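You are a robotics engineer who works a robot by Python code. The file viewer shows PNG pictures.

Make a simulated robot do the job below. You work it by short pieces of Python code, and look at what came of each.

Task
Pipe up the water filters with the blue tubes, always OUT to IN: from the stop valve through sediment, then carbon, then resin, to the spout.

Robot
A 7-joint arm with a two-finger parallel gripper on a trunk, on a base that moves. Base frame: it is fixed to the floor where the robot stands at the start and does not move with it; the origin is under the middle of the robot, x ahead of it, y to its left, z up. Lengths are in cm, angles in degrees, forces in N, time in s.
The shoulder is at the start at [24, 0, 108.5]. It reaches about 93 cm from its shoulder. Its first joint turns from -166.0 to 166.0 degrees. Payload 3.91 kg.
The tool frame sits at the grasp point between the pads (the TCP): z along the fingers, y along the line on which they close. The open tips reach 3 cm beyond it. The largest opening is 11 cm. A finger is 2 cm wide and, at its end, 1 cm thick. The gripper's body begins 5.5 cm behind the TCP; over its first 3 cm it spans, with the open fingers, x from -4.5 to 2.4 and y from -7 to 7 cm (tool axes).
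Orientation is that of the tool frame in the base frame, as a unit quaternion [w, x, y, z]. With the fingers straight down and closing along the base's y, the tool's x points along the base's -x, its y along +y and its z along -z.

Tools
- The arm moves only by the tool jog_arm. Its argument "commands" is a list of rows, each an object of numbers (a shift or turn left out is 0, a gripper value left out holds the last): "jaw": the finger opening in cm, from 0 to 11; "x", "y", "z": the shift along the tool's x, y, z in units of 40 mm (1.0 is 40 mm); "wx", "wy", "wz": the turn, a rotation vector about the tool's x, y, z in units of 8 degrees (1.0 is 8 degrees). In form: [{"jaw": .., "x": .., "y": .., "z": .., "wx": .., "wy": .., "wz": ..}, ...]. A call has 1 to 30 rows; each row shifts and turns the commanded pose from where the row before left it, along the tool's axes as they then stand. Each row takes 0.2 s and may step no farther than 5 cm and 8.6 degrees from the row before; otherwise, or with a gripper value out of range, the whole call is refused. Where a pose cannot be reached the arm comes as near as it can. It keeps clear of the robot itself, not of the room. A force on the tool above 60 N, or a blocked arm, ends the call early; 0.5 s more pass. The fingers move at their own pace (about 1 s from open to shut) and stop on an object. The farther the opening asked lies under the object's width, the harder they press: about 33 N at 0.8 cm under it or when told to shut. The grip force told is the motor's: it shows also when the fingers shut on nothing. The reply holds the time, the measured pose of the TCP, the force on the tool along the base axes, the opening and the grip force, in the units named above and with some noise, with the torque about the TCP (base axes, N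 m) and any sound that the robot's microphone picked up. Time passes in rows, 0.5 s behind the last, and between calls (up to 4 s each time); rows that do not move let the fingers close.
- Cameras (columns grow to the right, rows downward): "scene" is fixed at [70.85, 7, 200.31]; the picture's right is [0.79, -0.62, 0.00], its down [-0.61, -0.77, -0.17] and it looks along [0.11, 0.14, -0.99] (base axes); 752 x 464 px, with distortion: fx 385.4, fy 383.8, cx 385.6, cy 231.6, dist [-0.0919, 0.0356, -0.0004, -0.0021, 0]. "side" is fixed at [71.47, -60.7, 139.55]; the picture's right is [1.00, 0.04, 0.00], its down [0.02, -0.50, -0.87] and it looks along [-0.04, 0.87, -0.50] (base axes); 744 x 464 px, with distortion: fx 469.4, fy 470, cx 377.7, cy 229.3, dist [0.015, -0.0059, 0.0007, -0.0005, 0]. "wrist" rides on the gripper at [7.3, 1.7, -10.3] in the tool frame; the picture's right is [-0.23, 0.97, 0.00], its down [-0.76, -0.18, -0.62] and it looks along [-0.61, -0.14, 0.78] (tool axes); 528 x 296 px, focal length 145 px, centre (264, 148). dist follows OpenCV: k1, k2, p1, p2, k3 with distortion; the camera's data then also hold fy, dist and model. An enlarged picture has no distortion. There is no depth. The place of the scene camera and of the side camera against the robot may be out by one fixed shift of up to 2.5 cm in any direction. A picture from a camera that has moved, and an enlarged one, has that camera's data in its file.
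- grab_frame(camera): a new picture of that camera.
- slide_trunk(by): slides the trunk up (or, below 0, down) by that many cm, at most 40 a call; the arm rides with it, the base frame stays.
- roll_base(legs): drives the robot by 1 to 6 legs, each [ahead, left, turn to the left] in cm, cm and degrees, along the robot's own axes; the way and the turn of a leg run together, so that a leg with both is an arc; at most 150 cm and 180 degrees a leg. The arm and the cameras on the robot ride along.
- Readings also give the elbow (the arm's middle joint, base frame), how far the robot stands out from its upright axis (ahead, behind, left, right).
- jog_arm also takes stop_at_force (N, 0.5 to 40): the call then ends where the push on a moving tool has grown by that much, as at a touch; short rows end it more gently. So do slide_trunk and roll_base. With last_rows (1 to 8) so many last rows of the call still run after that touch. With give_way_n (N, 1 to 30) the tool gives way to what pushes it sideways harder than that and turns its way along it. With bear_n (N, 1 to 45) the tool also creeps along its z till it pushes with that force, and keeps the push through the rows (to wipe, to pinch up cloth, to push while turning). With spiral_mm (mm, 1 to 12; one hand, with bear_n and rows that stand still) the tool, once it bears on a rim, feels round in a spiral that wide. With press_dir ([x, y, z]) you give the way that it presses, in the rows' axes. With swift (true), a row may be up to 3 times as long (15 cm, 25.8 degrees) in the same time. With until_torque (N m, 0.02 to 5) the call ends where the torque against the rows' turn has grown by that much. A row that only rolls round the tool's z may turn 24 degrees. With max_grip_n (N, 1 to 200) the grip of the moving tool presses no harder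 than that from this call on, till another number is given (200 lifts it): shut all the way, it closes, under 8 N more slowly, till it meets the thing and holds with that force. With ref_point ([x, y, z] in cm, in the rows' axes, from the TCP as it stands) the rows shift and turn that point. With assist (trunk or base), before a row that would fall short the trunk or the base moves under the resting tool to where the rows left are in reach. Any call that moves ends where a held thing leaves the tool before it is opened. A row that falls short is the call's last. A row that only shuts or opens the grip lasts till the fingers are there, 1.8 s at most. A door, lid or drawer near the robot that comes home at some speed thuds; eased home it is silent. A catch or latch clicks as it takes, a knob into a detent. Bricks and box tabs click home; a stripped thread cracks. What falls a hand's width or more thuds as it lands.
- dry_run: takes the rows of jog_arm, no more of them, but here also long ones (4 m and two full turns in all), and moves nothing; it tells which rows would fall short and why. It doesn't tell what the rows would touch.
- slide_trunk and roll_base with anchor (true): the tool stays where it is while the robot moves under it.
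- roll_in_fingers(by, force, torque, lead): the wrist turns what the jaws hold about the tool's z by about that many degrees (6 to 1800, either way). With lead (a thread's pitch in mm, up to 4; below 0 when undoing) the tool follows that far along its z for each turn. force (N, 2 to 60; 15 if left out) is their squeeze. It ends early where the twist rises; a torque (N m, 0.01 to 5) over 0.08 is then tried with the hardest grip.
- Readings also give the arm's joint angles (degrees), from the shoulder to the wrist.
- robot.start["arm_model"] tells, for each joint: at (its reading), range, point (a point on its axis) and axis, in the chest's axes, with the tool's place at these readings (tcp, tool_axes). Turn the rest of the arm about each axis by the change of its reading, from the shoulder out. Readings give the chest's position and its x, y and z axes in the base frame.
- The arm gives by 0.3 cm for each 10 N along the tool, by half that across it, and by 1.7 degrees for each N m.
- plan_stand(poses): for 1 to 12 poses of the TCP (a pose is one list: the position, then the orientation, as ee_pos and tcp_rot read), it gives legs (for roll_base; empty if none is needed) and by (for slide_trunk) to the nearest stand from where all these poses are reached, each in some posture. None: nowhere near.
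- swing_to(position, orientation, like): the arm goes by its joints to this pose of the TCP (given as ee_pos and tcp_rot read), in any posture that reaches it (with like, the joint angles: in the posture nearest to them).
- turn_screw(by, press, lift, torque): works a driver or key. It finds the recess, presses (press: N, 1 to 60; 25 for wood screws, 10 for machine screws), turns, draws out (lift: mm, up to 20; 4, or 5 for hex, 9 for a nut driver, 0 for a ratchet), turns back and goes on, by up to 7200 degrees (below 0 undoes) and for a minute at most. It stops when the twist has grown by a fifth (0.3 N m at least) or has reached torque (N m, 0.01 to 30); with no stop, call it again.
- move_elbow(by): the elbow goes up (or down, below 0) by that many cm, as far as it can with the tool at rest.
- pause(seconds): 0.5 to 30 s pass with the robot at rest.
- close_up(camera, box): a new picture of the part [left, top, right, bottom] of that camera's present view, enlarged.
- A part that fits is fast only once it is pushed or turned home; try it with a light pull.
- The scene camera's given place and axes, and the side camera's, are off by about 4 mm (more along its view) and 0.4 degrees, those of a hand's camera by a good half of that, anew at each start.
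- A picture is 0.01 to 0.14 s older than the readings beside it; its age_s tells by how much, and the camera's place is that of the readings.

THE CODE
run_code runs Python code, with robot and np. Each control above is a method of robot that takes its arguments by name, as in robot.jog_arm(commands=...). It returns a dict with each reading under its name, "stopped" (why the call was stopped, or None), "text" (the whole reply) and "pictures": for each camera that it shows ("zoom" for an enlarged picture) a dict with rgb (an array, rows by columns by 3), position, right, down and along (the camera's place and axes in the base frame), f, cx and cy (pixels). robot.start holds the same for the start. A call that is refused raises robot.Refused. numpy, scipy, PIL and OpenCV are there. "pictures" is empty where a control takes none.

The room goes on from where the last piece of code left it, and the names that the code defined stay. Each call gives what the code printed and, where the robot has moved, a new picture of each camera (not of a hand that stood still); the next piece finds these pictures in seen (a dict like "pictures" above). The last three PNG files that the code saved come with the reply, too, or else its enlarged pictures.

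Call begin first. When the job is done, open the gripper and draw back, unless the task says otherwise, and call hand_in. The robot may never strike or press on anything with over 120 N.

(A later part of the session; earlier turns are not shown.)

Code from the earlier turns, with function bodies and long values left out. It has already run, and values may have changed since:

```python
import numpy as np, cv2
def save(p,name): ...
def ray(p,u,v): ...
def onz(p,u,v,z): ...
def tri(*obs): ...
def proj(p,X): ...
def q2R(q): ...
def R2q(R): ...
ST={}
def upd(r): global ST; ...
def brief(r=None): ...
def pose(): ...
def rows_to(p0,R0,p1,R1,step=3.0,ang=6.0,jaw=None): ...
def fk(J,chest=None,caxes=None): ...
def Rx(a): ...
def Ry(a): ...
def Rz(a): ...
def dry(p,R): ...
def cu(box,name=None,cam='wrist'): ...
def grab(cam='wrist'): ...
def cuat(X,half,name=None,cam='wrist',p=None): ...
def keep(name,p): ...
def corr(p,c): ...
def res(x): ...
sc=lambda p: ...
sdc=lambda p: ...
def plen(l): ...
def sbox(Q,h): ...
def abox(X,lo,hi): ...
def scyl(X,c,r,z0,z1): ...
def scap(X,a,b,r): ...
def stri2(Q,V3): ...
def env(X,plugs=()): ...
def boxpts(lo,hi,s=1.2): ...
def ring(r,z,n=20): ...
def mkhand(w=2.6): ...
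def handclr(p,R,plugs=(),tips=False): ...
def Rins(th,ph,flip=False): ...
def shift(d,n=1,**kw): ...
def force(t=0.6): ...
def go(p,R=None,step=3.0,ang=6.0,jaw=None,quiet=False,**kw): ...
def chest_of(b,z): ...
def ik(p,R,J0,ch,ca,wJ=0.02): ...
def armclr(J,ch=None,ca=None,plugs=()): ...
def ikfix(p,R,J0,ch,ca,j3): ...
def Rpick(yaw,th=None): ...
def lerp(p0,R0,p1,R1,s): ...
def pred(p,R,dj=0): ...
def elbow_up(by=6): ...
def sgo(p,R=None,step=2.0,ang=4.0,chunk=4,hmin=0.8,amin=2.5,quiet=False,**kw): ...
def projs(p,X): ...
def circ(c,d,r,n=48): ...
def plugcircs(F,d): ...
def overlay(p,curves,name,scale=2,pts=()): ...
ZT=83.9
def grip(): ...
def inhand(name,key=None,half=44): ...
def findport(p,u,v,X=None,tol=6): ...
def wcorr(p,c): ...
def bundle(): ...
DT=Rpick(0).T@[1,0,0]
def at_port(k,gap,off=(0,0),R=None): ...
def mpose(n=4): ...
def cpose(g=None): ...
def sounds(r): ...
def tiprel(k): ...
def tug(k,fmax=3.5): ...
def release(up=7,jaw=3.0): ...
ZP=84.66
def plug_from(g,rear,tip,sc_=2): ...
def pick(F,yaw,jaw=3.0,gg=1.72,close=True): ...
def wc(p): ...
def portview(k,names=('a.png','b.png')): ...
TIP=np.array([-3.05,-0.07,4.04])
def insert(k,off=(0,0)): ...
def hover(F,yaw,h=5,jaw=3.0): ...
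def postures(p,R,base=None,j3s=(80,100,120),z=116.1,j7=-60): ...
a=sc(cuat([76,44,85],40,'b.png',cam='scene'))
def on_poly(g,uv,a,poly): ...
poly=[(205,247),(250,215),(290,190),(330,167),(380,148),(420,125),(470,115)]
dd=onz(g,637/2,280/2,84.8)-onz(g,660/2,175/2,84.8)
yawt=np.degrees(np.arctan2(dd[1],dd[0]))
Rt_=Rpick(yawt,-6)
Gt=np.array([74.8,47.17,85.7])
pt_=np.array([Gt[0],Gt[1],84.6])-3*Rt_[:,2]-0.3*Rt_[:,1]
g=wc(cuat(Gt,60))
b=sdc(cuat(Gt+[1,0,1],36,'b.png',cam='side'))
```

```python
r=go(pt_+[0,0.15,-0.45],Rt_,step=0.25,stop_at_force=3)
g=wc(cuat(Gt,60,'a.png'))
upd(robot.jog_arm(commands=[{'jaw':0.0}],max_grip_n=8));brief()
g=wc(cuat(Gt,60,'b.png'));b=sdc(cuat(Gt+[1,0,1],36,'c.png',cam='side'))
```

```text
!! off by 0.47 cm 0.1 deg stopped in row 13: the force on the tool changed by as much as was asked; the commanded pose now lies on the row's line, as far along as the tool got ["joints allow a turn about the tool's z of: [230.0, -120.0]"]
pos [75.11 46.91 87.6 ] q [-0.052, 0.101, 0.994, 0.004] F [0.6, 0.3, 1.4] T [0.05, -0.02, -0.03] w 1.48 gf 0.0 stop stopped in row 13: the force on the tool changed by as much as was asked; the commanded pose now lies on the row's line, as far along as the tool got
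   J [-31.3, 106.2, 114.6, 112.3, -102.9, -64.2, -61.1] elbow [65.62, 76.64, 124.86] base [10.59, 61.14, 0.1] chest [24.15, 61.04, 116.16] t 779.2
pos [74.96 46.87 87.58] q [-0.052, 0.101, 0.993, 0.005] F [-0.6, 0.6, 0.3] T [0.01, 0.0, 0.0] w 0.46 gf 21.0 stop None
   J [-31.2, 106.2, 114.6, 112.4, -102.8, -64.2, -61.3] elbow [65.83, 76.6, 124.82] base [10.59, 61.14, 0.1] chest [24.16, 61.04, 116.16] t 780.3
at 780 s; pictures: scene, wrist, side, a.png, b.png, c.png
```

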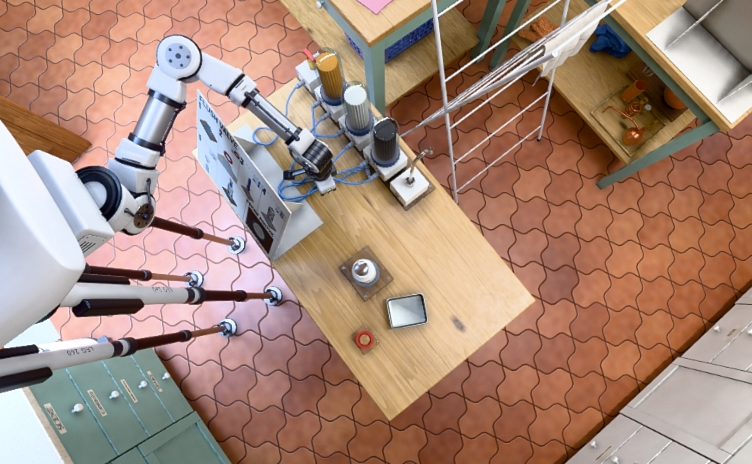

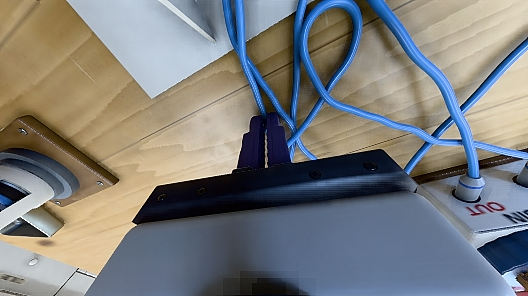

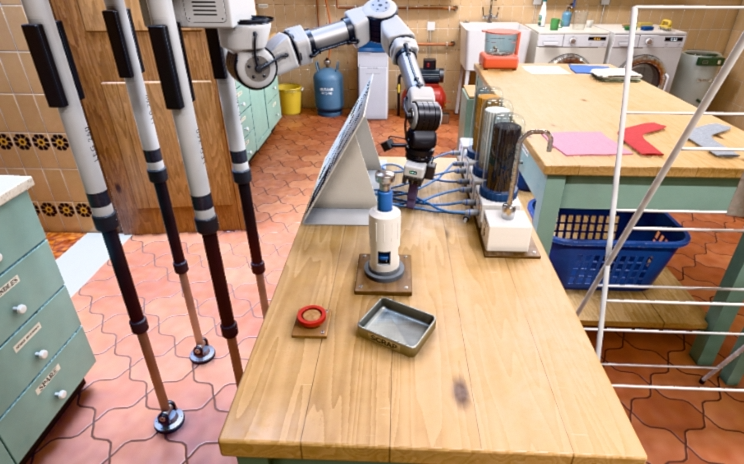

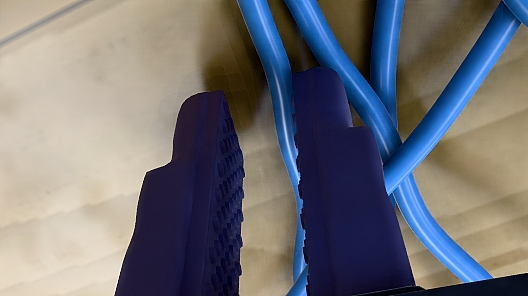

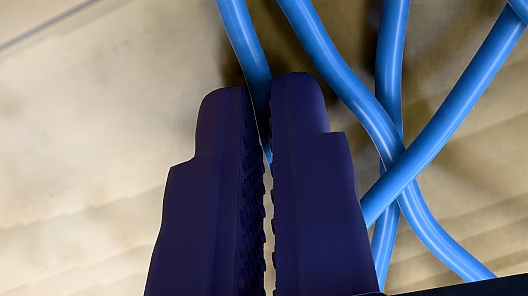

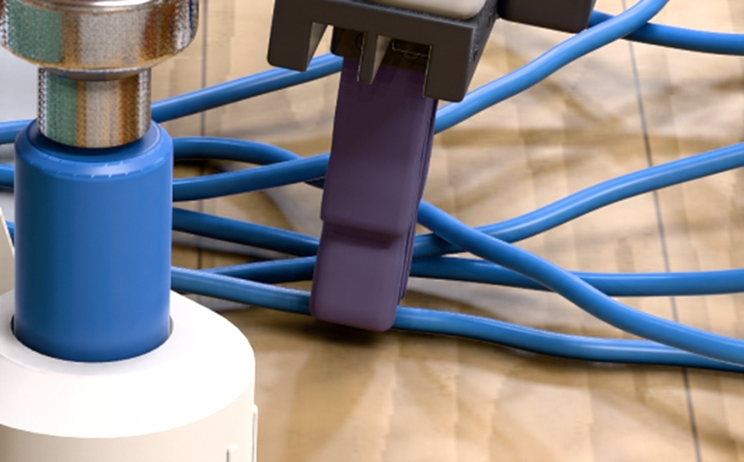

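```python
upd(robot.jog_arm(commands=[{'jaw':1.0}]))
r=shift([0,0,-0.9],9,stop_at_force=2.5);print(cpose()[0],r['stopped'] is not None)
upd(robot.jog_arm(commands=[{'jaw':0.0}],max_grip_n=10));brief()
p,R=pose()
r=go(p+[-1.0,-4,0.3],Rz(-5)@R,step=0.5,stop_at_force=4)
b=sdc(cuat([80,42,85],50,'a.png',cam='side'))
if r['ok']: r=go(p+[-0.5,-10,0.3],Rz(-15)@R,step=0.5,stop_at_force=4)
b=sdc(cuat([80,38,85],50,'b.png',cam='side'))
```

```text
[74.99 46.78 87.08] True
pos [74.99 46.93 87.09] q [-0.052, 0.101, 0.993, 0.005] F [-0.8, 0.4, 0.1] T [0.05, -0.03, 0.0] w 0.57 gf 8.5 stop None
   J [-31.0, 105.6, 115.1, 112.1, -102.2, -64.0, -61.5] elbow [66.05, 76.65, 124.42] base [10.59, 61.14, 0.1] chest [24.16, 61.04, 116.16] t 784.0
pos [74.07 42.87 87.4 ] q [-0.052, 0.144, 0.988, 0.008] F [0.0, 0.4, 0.0] T [-0.01, 0.04, -0.05] w 0.57 gf 8.6 stop None
   J [-25.7, 104.4, 113.6, 111.1, -101.7, -65.9, -61.6] elbow [67.49, 73.42, 123.98] base [10.59, 61.14, 0.1] chest [24.16, 61.04, 116.16] t 786.3
pos [74.5  36.95 87.37] q [-0.05, 0.229, 0.972, 0.012] F [-0.2, 1.2, 0.7] T [0.01, 0.0, -0.03] w 0.57 gf 8.2 stop None
   J [-16.6, 102.6, 113.1, 104.5, -102.6, -68.3, -54.8] elbow [68.96, 68.34, 122.63] base [10.59, 61.14, 0.1] chest [24.16, 61.03, 116.2] t 789.6
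at 790 s; pictures: scene, wrist, side, a.png, b.png
```

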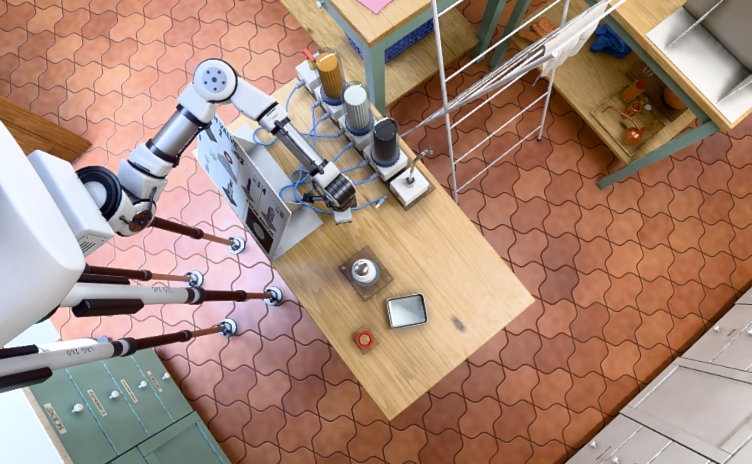

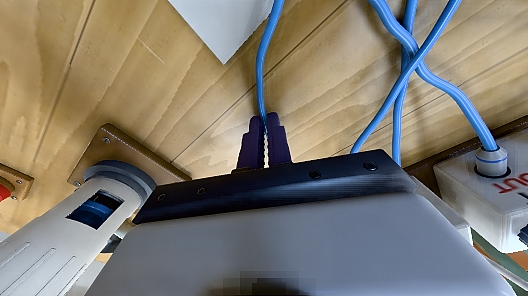

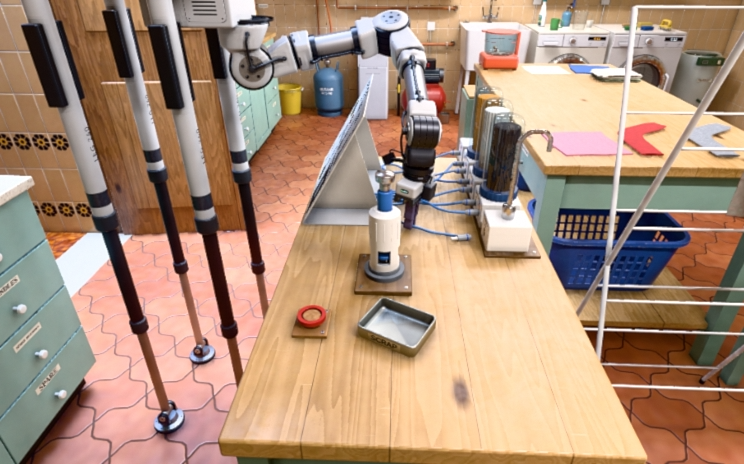

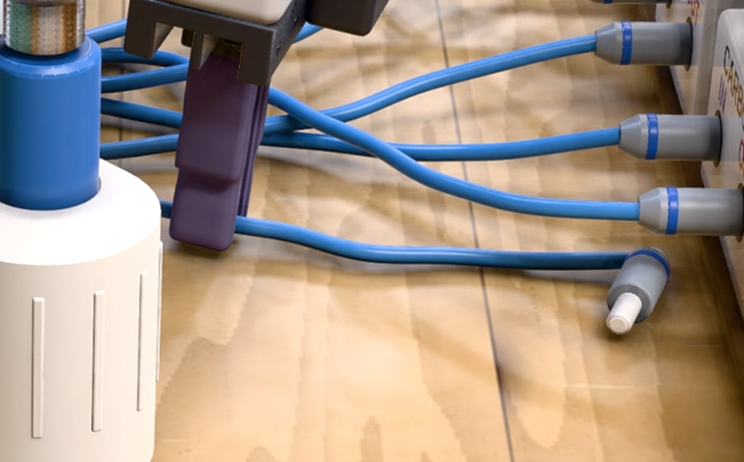

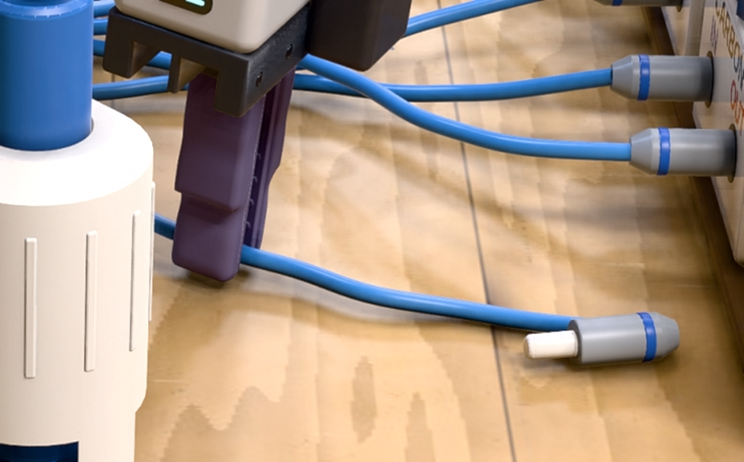

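```python
p,R=pose()
ok=sgo([77,34,94],Rpick(-45,5),step=0.6,ang=2,chunk=8,quiet=True)
if ok: ok=sgo([79,29.5,96],Rpick(-68,10),step=0.6,ang=2,chunk=8)
robot.pause(seconds=1)
b=sdc(cuat([83,24,88],60,'a.png',cam='side'))
```

```text
elbow -> [67.25, 65.45, 130.8] J [-13.3, 115.8, 113.6, 103.4, -109.1, -56.1, -24.3] None
pos [79.   29.33 95.97] q [0.07, 0.558, 0.825, -0.051] F [-0.3, -0.1, -0.2] T [0.03, -0.05, 0.03] w 0.57 gf 8.5 stop None
   J [-13.6, 108.8, 106.7, 99.1, -104.9, -61.7, -12.4] elbow [68.38, 66.02, 126.88] base [10.59, 61.14, 0.1] chest [24.2, 61.12, 116.1] t 798.5
   clr (7.8, 'card', 9) (7.11, 'flush', 'body')
at 800 s; pictures: scene, wrist, side, a.png
```

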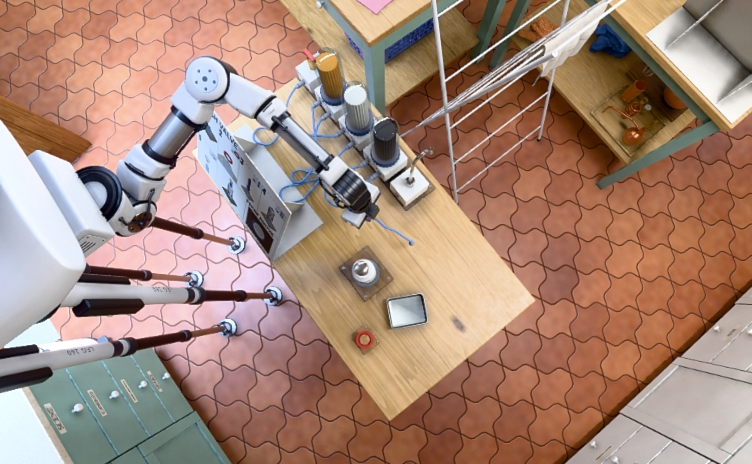

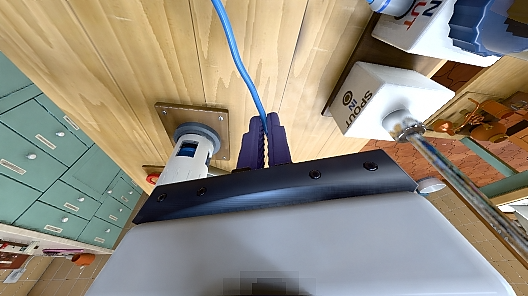

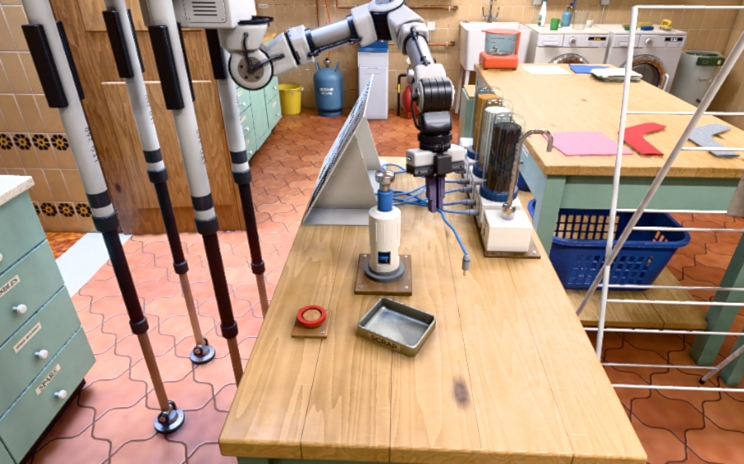

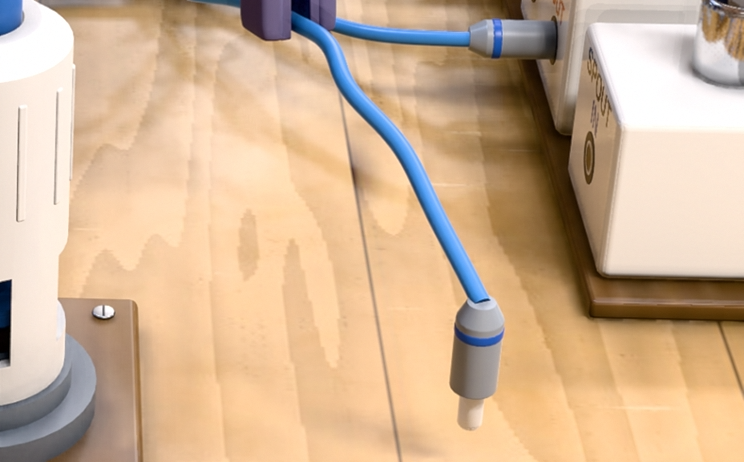

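```python
R=Rpick(-68,10)
ok=sgo([77,34.3,90.5],R,step=0.5,chunk=16,quiet=True)
if ok: ok=sgo([76.5,35.5,87.6],R,step=0.5,chunk=16,quiet=True)
r=shift([0,0,-0.8],8,stop_at_force=2.5);print(cpose()[0],r['stopped'] is not None,armclr(ST['joint angles']))
b=sdc(cuat([81,27,85],55,'a.png',cam='side'))
upd(robot.jog_arm(commands=[{'jaw':1.1}],max_grip_n=200));robot.pause(seconds=1)
b=sdc(cuat([81,27,85],55,'b.png',cam='side'));cu([214,90,314,146],'c.png')
```

```text
elbow -> [66.48, 62.7, 132.42] J [-8.6, 119.5, 118.8, 99.1, -117.6, -50.7, -7.4] None
   elbow -> [66.2, 65.1, 131.93] J [-12.3, 119.4, 125.1, 108.2, -111.0, -40.9, -11.5] None
[76.49 35.52 87.05] True (4.8, 'card', 22)
at 812 s; pictures: scene, wrist, side, a.png, b.png, c.png
```

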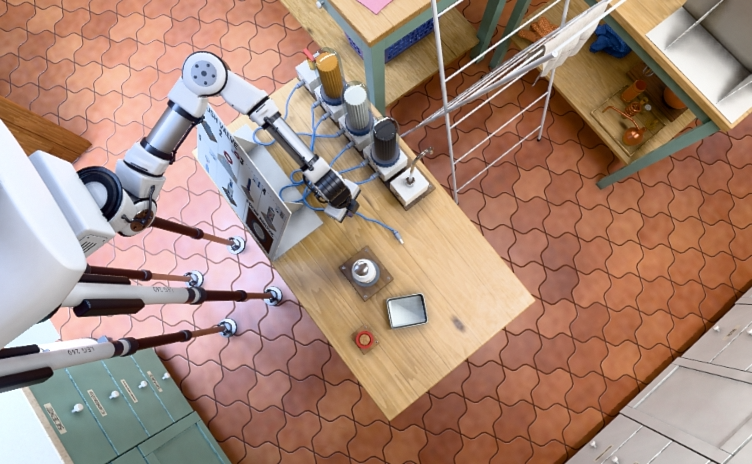

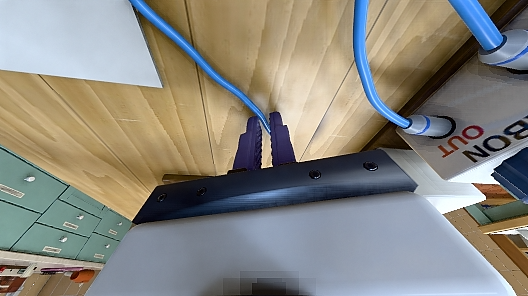

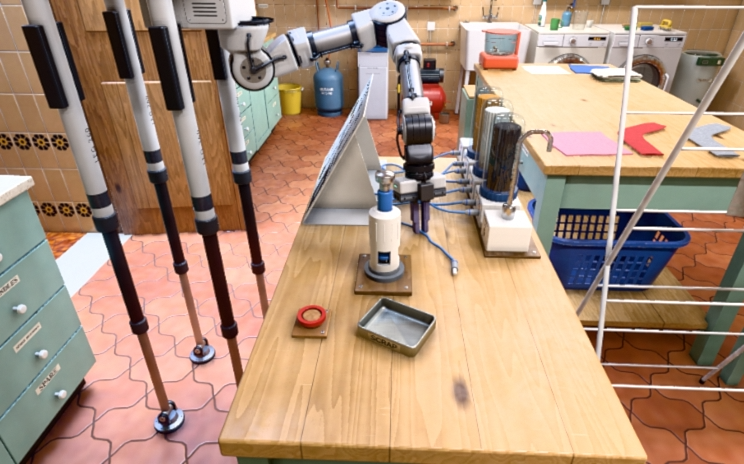

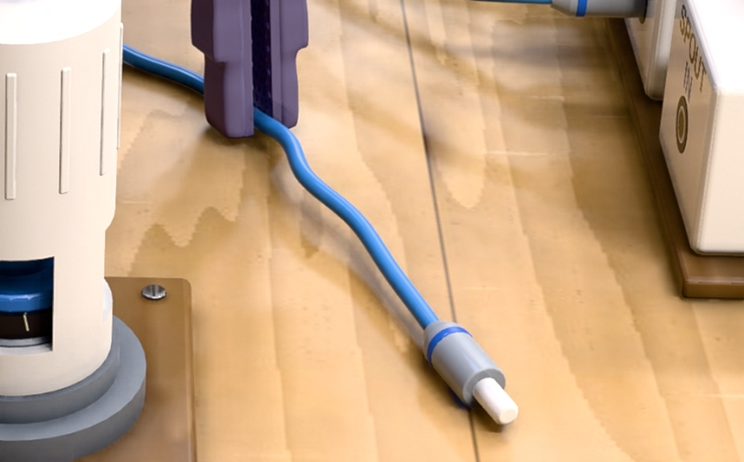

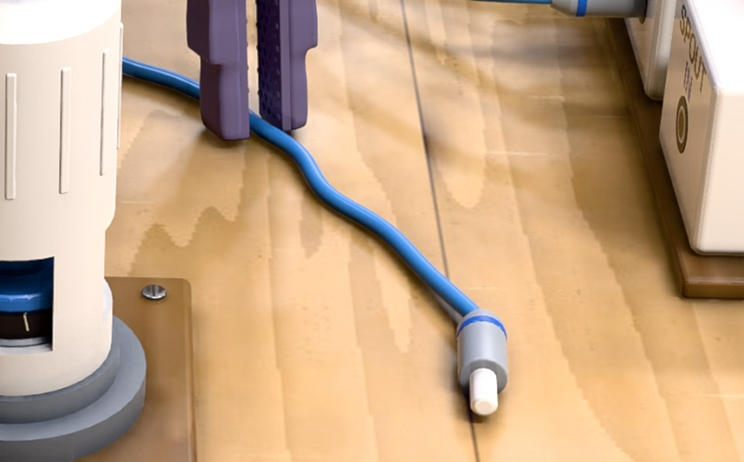

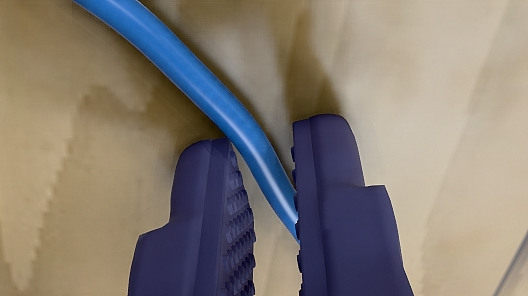

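```python
for uv,z in[((270,133),84.3),((300,160),84.3),((325,195),84.3),((390,235),84.4),((440,285),84.5),((474,314),84.66),((485,407),84.66)]: print(onz(b,*uv,z))
def corner_pose(c,yaw,th): R=Rpick(yaw,th);return np.array([c[0],c[1],84.05])-R@[1,0,3],R
upd(robot.jog_arm(commands=[{'jaw':1.4}]))
ok=sgo(*corner_pose([78.3,31.5],-60,17),step=0.6,ang=1.5,chunk=8,quiet=True)
b=sdc(cuat([81,27,85],55,'a.png',cam='side'))
if ok: ok=sgo(*corner_pose([80.3,28.0],-60,24),step=0.6,ang=1.5,chunk=8)
b=sdc(cuat([81,27,85],55,'b.png',cam='side'));g=wc(cu([214,100,314,156],'c.png'))
```

```text
[77.36 34.63 84.3 ]
[78.3  32.85 84.3 ]
[79.02 30.59 84.3 ]
[80.99 28.01 84.4 ]
[82.34 24.92 84.5 ]
[83.22 23.05 84.66]
[83.06 18.03 84.66]
   elbow -> [66.84, 65.29, 130.56] J [-12.0, 117.4, 128.2, 109.3, -106.7, -38.6, -14.0] None
   elbow -> [67.21, 62.6, 130.79] J [-7.0, 117.8, 131.3, 106.7, -101.3, -30.6, -29.1] None
pos [80.2  28.04 87.2 ] q [0.181, 0.489, 0.846, -0.106] F [-0.8, 1.2, 0.8] T [0.02, 0.02, 0.03] w 1.38 gf 0.2 stop None
   J [-11.4, 107.7, 121.4, 103.4, -86.6, -34.9, -34.3] elbow [69.28, 65.02, 125.51] base [10.59, 61.14, 0.1] chest [24.22, 61.1, 116.07] t 818.2
   clr (5.6, 'card', 20) (4.83, 'blocks', 'body')
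at 818 s; pictures: scene, wrist, side, a.png, b.png, c.png
```

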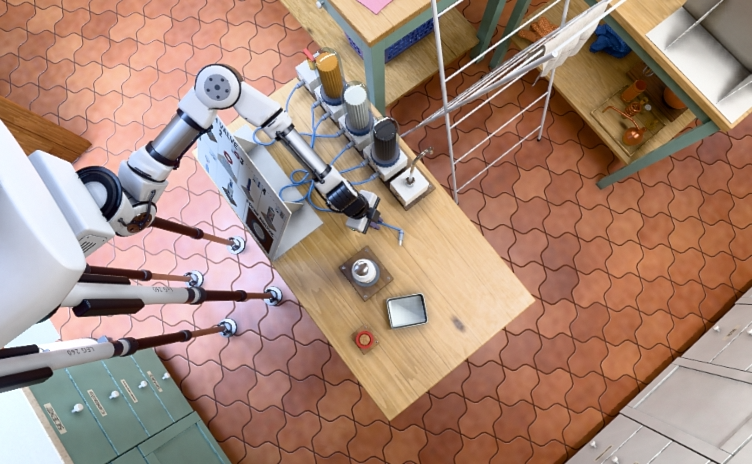

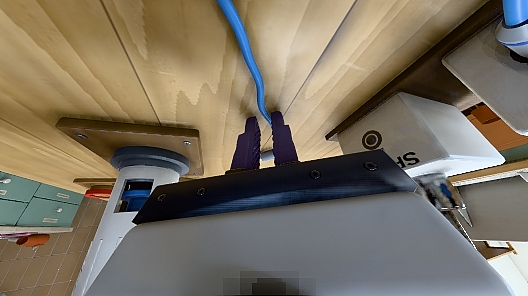

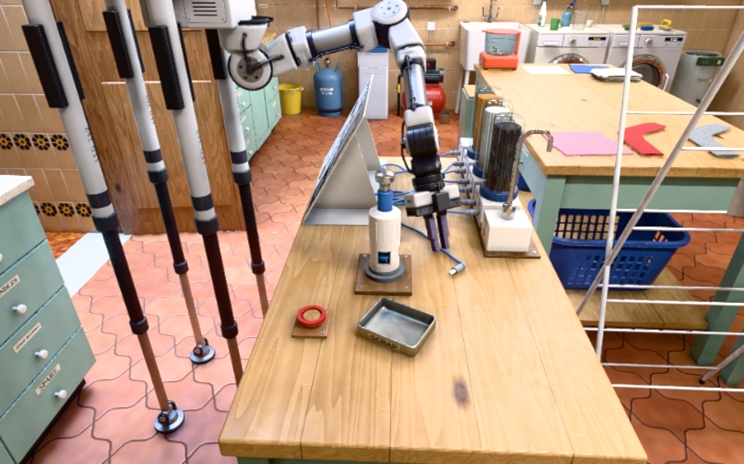

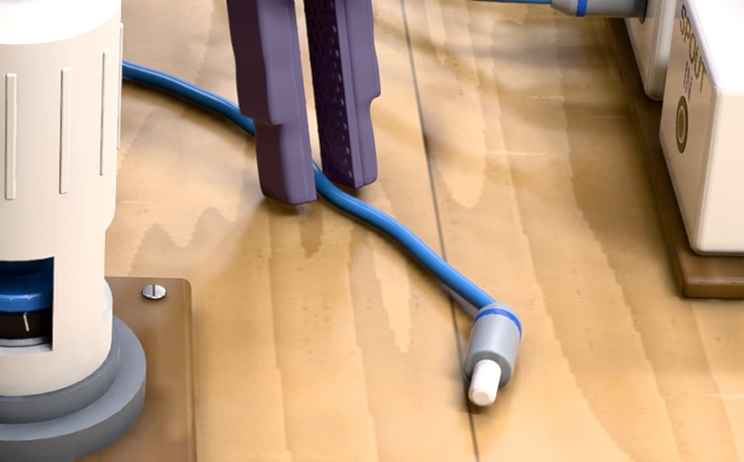

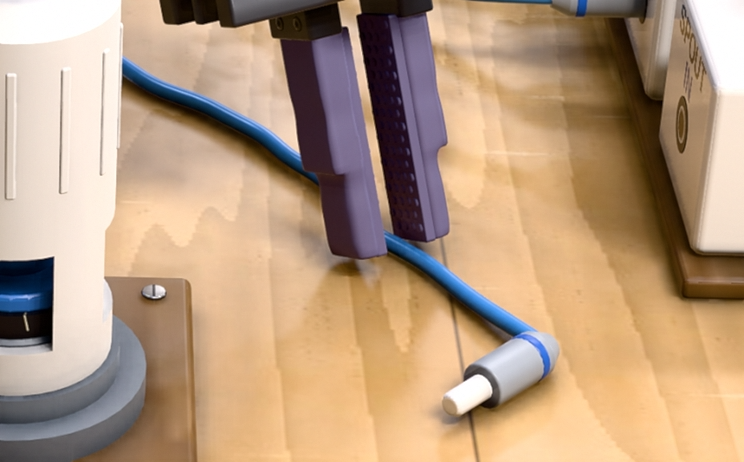

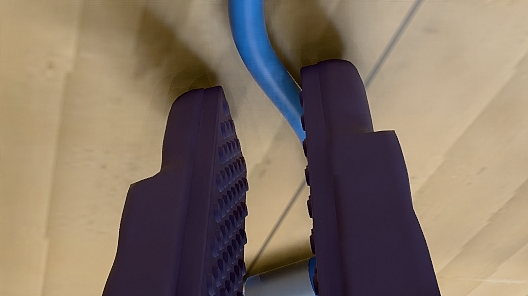

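```python
for j,n in((2.4,'a.png'),(3.6,'b.png')):
    p0,R0=pose()
    upd(robot.jog_arm(commands=[{'jaw':j}]));robot.pause(seconds=1.5)
    b=sdc(cuat([81,27,85],55,n,cam='side'))
g=wc(cu([214,100,314,156],'c.png'))
```

```text
at 823 s; pictures: scene, wrist, side, a.png, b.png, c.png
```

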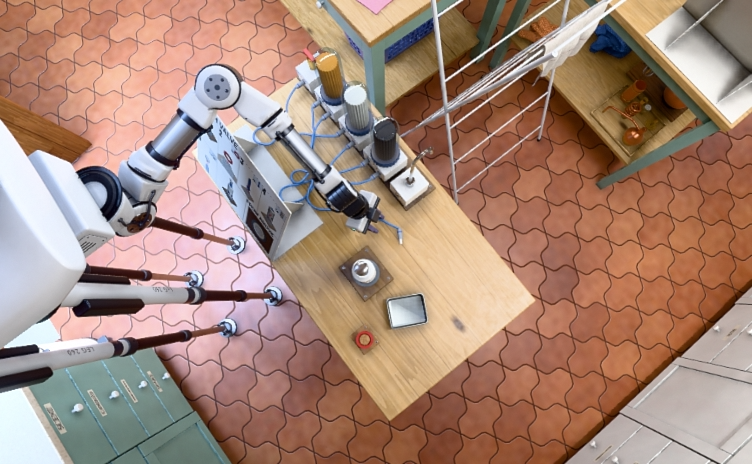

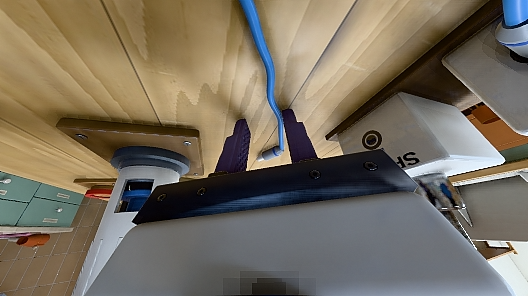

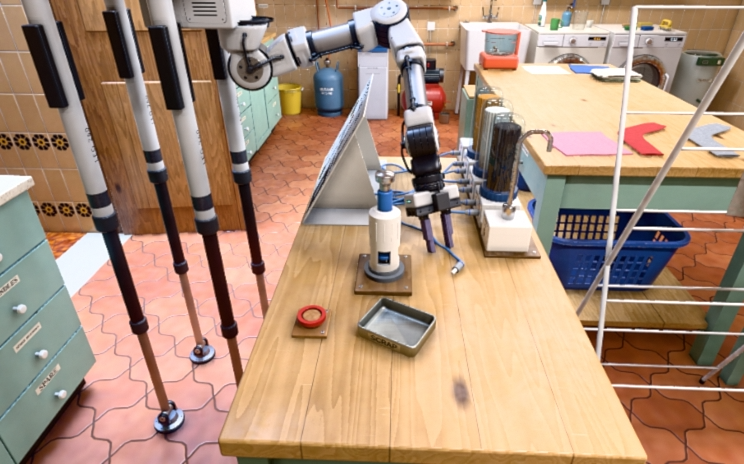

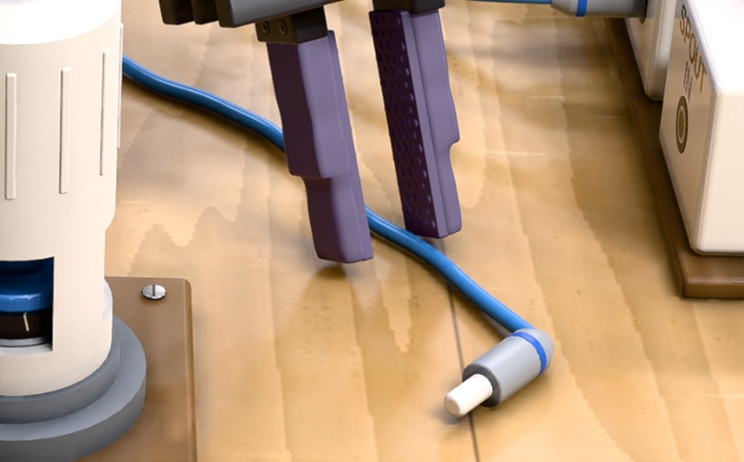

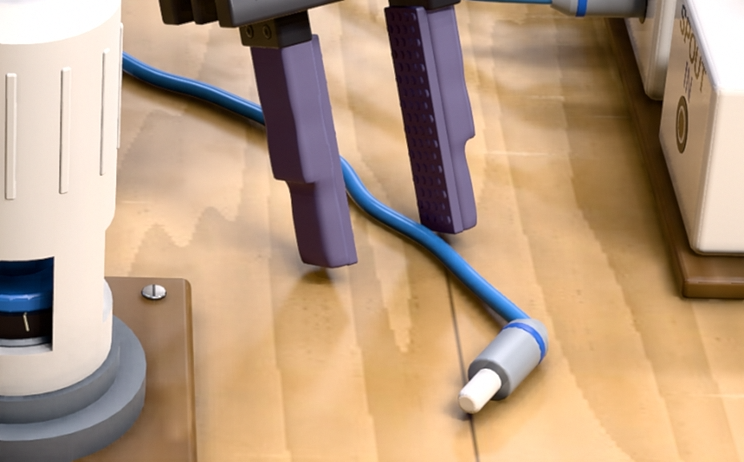

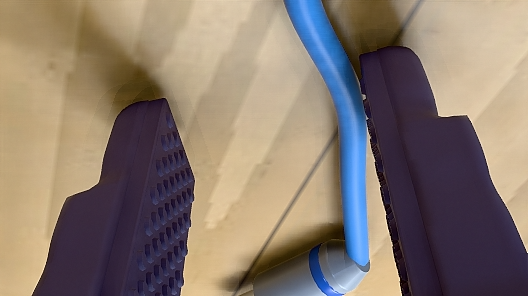

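```python
upd(robot.jog_arm(commands=[{'jaw':1.3}]))
ok=sgo(*corner_pose([80.2,25.5],-66,24),step=0.3,ang=1.0,chunk=12)
b=sdc(cuat([81,23,85],45,'b.png',cam='side'));g=wc(cu([214,108,314,164],'c.png'));a=sc(cuat([81,23,85],32,'a.png',cam='scene'))
```

```text
elbow -> [66.68, 59.32, 131.51] J [-1.0, 119.6, 137.6, 103.6, -100.6, -19.8, -32.2] None
pos [79.96 26.01 87.2 ] q [0.175, 0.532, 0.82, -0.113] F [-0.4, -0.2, -1.0] T [0.01, 0.0, 0.01] w 1.26 gf 0.2 stop None
   J [-8.1, 108.5, 123.0, 100.4, -93.5, -33.0, -24.6] elbow [68.96, 62.8, 125.52] base [10.59, 61.14, 0.1] chest [24.22, 61.01, 115.94] t 827.1
   clr (6.0, 'card', 20) (4.82, 'blocks', 'body')
at 827 s; pictures: scene, wrist, side, b.png, c.png, a.png
```

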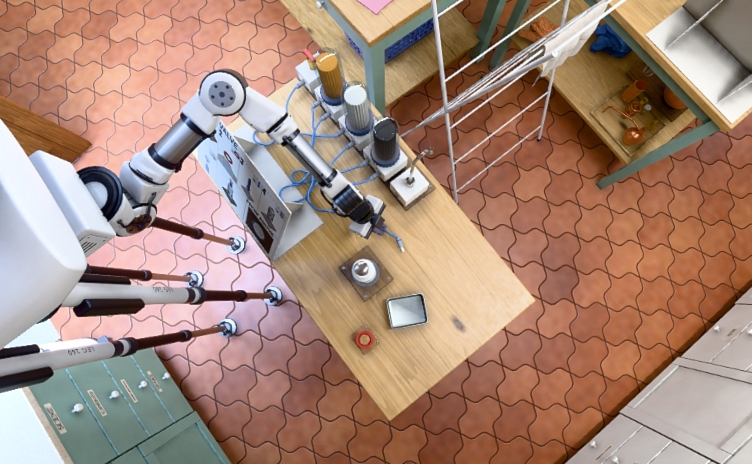

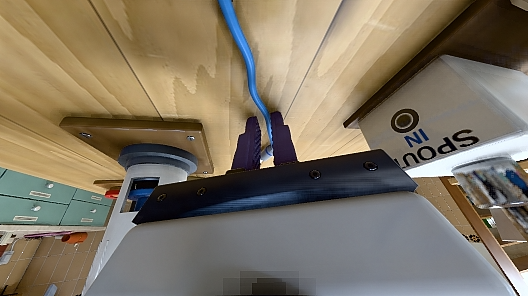

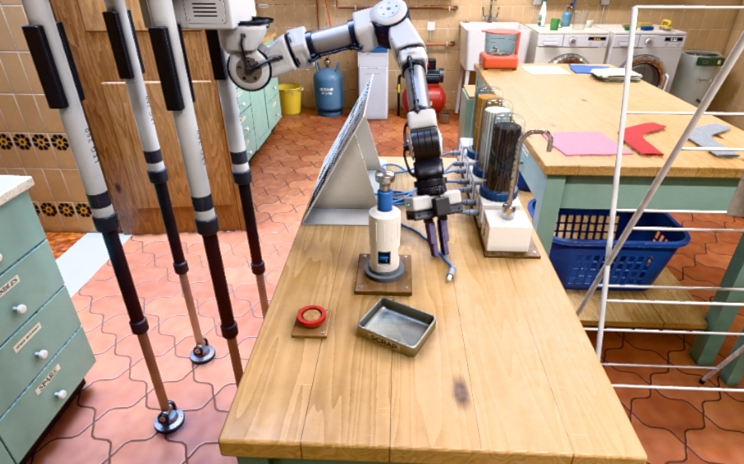

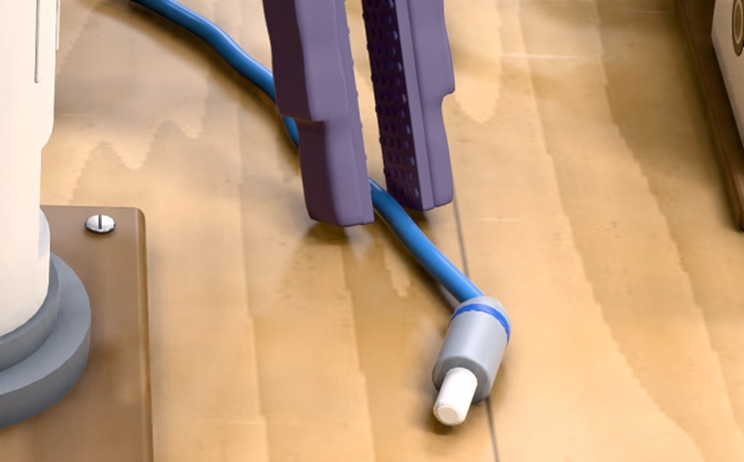

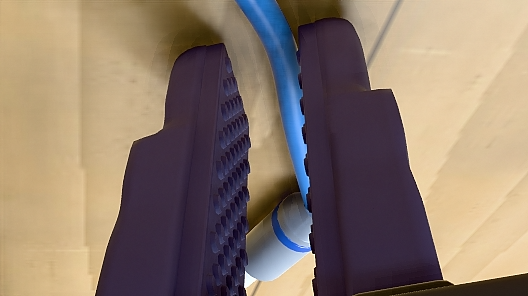

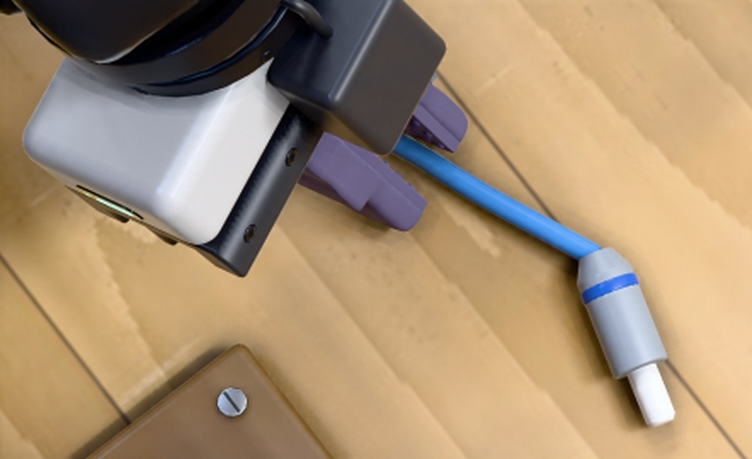

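```python
print(onz(a,597,253,ZP),onz(a,662,420,ZP))
p,R=corner_pose([81.3,22.3],-72,24)
r=go(p,R,step=4.0,ang=8)
b=sdc(cuat([82,19,85],45,'b.png',cam='side'));g=wc(cu([214,108,314,164],'c.png'));a=sc(cuat([82,19,85],32,'a.png',cam='scene'))
print(armclr(ST['joint angles']))
```

```text
[82.93 20.25 84.66] [81.56 15.84 84.66]
pos [81.35 22.67 87.19] q [0.164, 0.576, 0.792, -0.121] F [0.2, 0.4, 0.2] T [0.01, 0.02, -0.02] w 1.26 gf 0.2 stop None
   J [-5.0, 103.4, 119.2, 92.0, -99.7, -38.0, -10.4] elbow [69.78, 61.32, 122.42] base [10.59, 61.14, 0.1] chest [24.21, 61.01, 115.94] t 827.8
(4.4, 'card', 10)
at 828 s; pictures: scene, wrist, side, b.png, c.png, a.png
```

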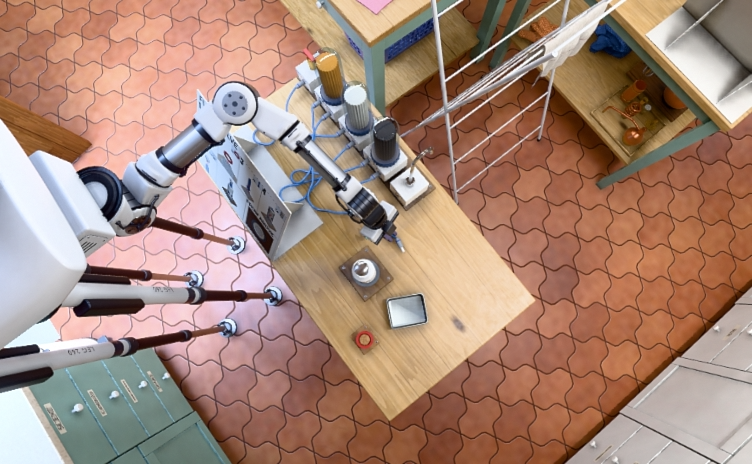

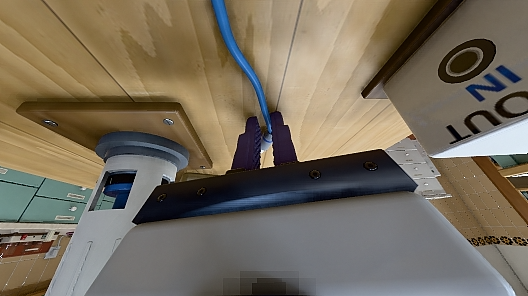

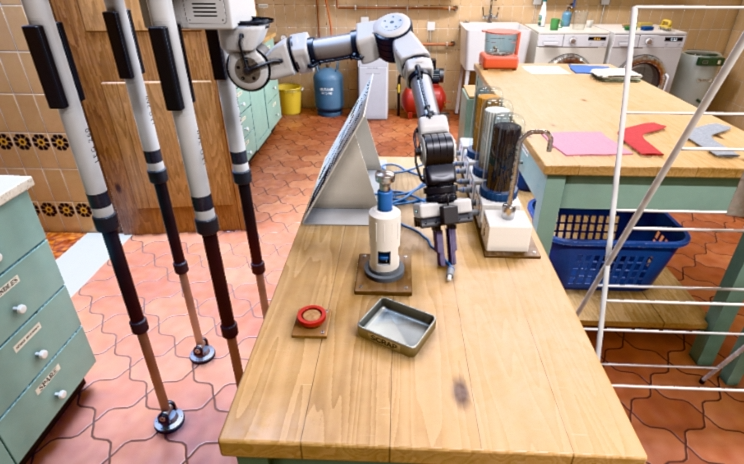

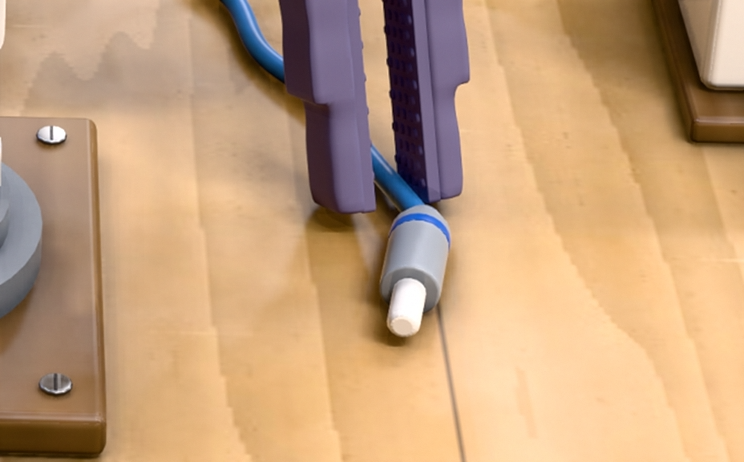

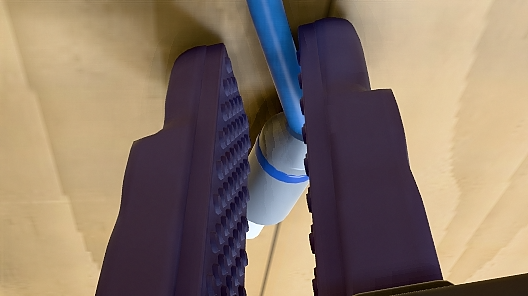

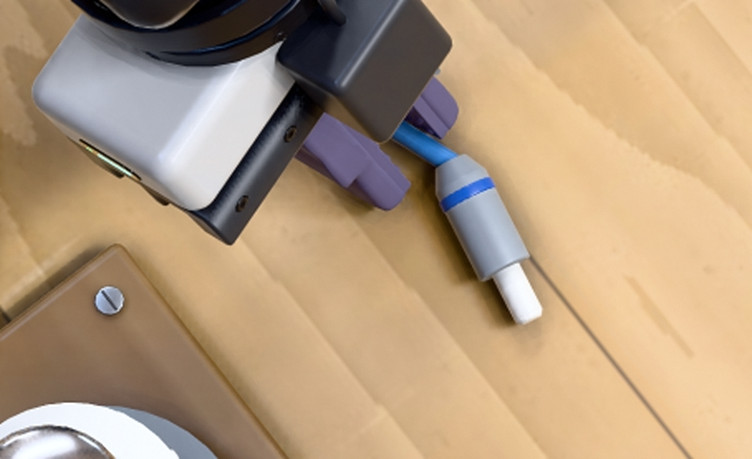

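```python
F,yaw=plug_from(a,(456,160),(530,314),1)
d=Rz(yaw)@[1,0,0];G=F-1.72*d;R=Rpick(-96);p=G-2.72*R[:,2]+[0.25,0,0];p[2]=87.18
print(G,p,handclr(p,R),handclr(p+[0.8,0,0],R));postures(p,R,None,(115,125),j7=20)
elbow_up(5)
pc,Rc=corner_pose([81.6,22.3],-90,24)
r=go(pc,Rc,step=1.0,ang=5,quiet=True)
p0,R0=pose()
rows=[{'jaw':2.9},{'jaw':2.9}]+rows_to(p0,R0,p,R,step=4.5,ang=8,jaw=2.9)
r=upd(robot.jog_arm(commands=rows));brief();print(armclr(ST['joint angles']))
g=wc(cu([224,108,312,157]));pt,Rt=g['tool'];overlay(g,plugcircs(pt+Rt@(TIP-1.5*DT),Rt@DT),'a.png')
b=sdc(cuat([82,19,85],45,'b.png',cam='side'))
```

```text
len 4.52 yaw -102.8 F [81.97 17.26 84.66]
[82.35 18.93 84.66] [82.72 20.04 87.18] (2.39, 'blocks', 'body') (1.92, 'blocks', 'cam')
   None [  -2.   97.  115.   79. -116.  -46.   31.] err 0.0 [ 70.2   59.23 119.09] (1.5, 'card', 10)
   None [   2.  104.  125.   79. -130.  -39.   37.] err 0.0 [ 69.53  57.13 122.67] (4.4, 'card', 10)
   elbow -> [68.21, 57.2, 127.34] J [1.7, 112.6, 132.0, 92.1, -115.7, -27.2, -4.4] None
pos [82.84 20.35 87.07] q [0.137, 0.726, 0.656, -0.154] F [0.9, 0.9, 1.6] T [0.04, -0.03, 0.01] w 2.89 gf 0.2 stop None
   J [-2.1, 97.6, 115.0, 78.7, -116.7, -46.3, 31.3] elbow [69.94, 58.86, 118.8] base [10.59, 61.14, 0.1] chest [24.24, 60.94, 115.66] t 831.8
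(1.3, 'card', 10)
at 832 s; pictures: scene, wrist, side, a.png, b.png
```

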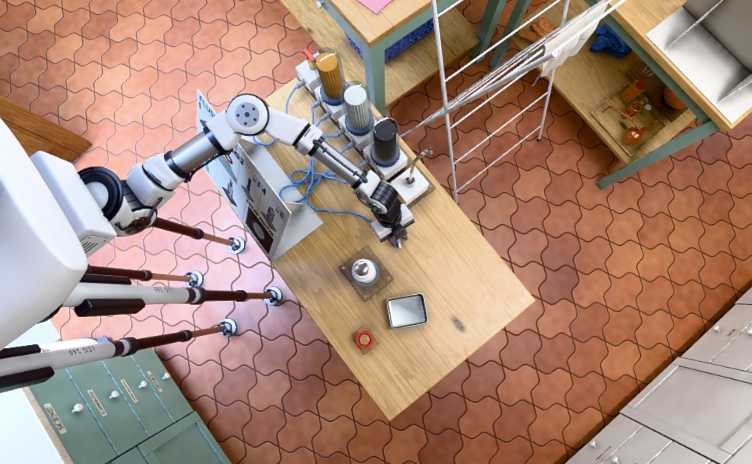

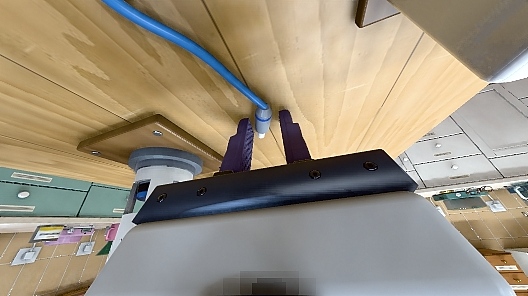

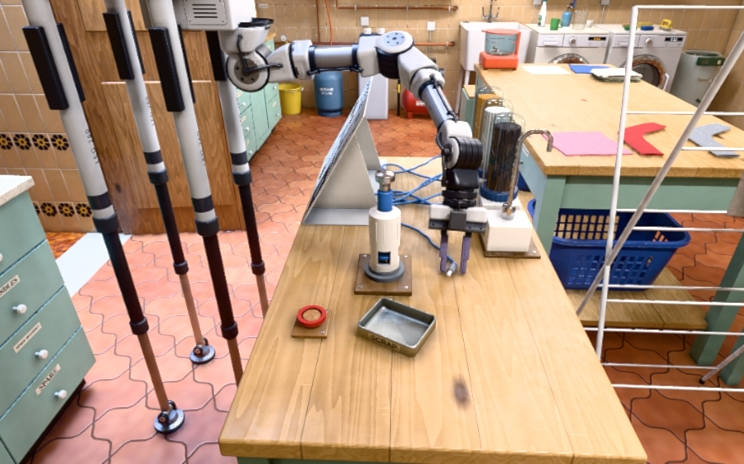

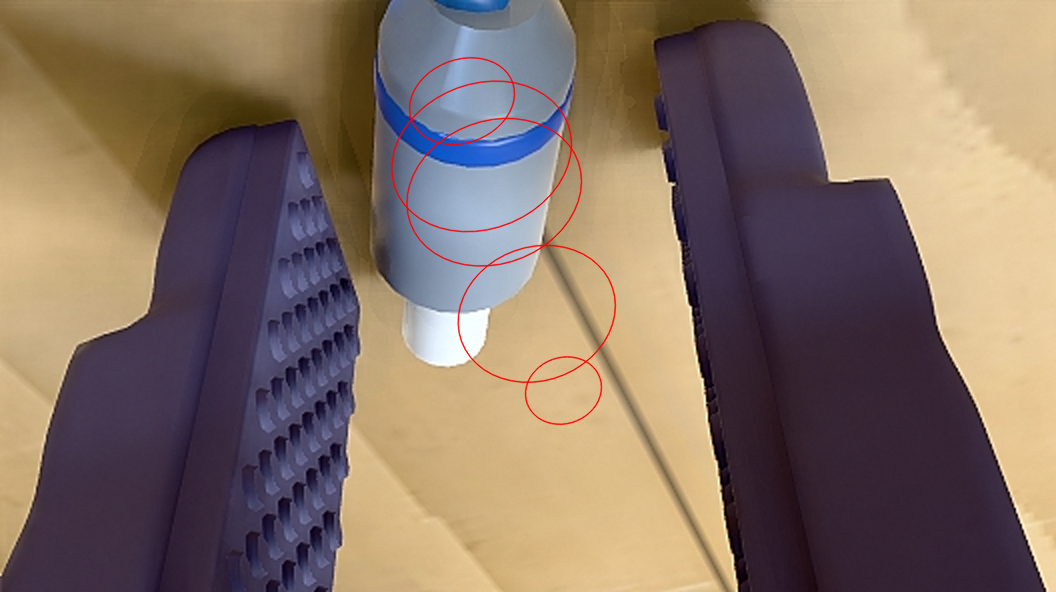

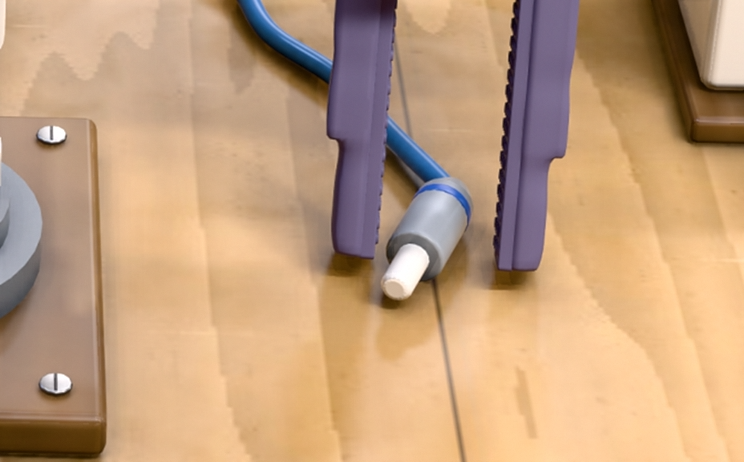

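```python
F,yaw=plug_from(g,(480,-14),(445,333))
shift([0,0,0.15]);elbow_up(7);print(armclr(ST['joint angles']))
d=Rz(yaw)@[1,0,0];G=F-1.72*d;pc,Rc=cpose();Gh=pc+2.72*Rc[:,2];print(G,Gh)
shift([G[0]-Gh[0],G[1]-Gh[1],0],2)
r=shift([0,0,-0.5],5,stop_at_force=2.5);print(cpose()[0],r['stopped'] is not None,armclr(ST['joint angles']))
g=wc(cu([224,108,312,157]));pt,Rt=g['tool'];overlay(g,plugcircs(pt+Rt@(TIP-1.5*DT),Rt@DT),'a.png')
grip()
g=wc(cu([224,108,312,157]));pt,Rt=g['tool'];overlay(g,plugcircs(pt+Rt@(TIP-1.5*DT),Rt@DT),'b.png')
```

```text
len 4.59 yaw -112.5 F [82.05 18.44 84.66]
   elbow -> [68.47, 54.34, 126.0] J [7.3, 109.7, 136.2, 78.4, -147.7, -34.5, 47.3] None
(5.0, 'spout', 25)
[82.71 20.03 84.66] [82.78 18.9  84.79]
[82.66 21.1  87.17] True (4.8, 'spout', 25)
pos [82.69 21.13 87.06] q [0.137, 0.726, 0.656, -0.155] F [-0.5, 0.2, -1.3] T [0.01, -0.02, -0.03] w 1.29 gf 32.6 stop None
   J [3.5, 108.2, 131.8, 80.4, -140.3, -35.7, 43.2] elbow [68.95, 56.51, 125.2] base [10.59, 61.14, 0.1] chest [24.25, 60.98, 116.06] t 836.9
at 837 s; pictures: scene, wrist, side, a.png, b.png
```

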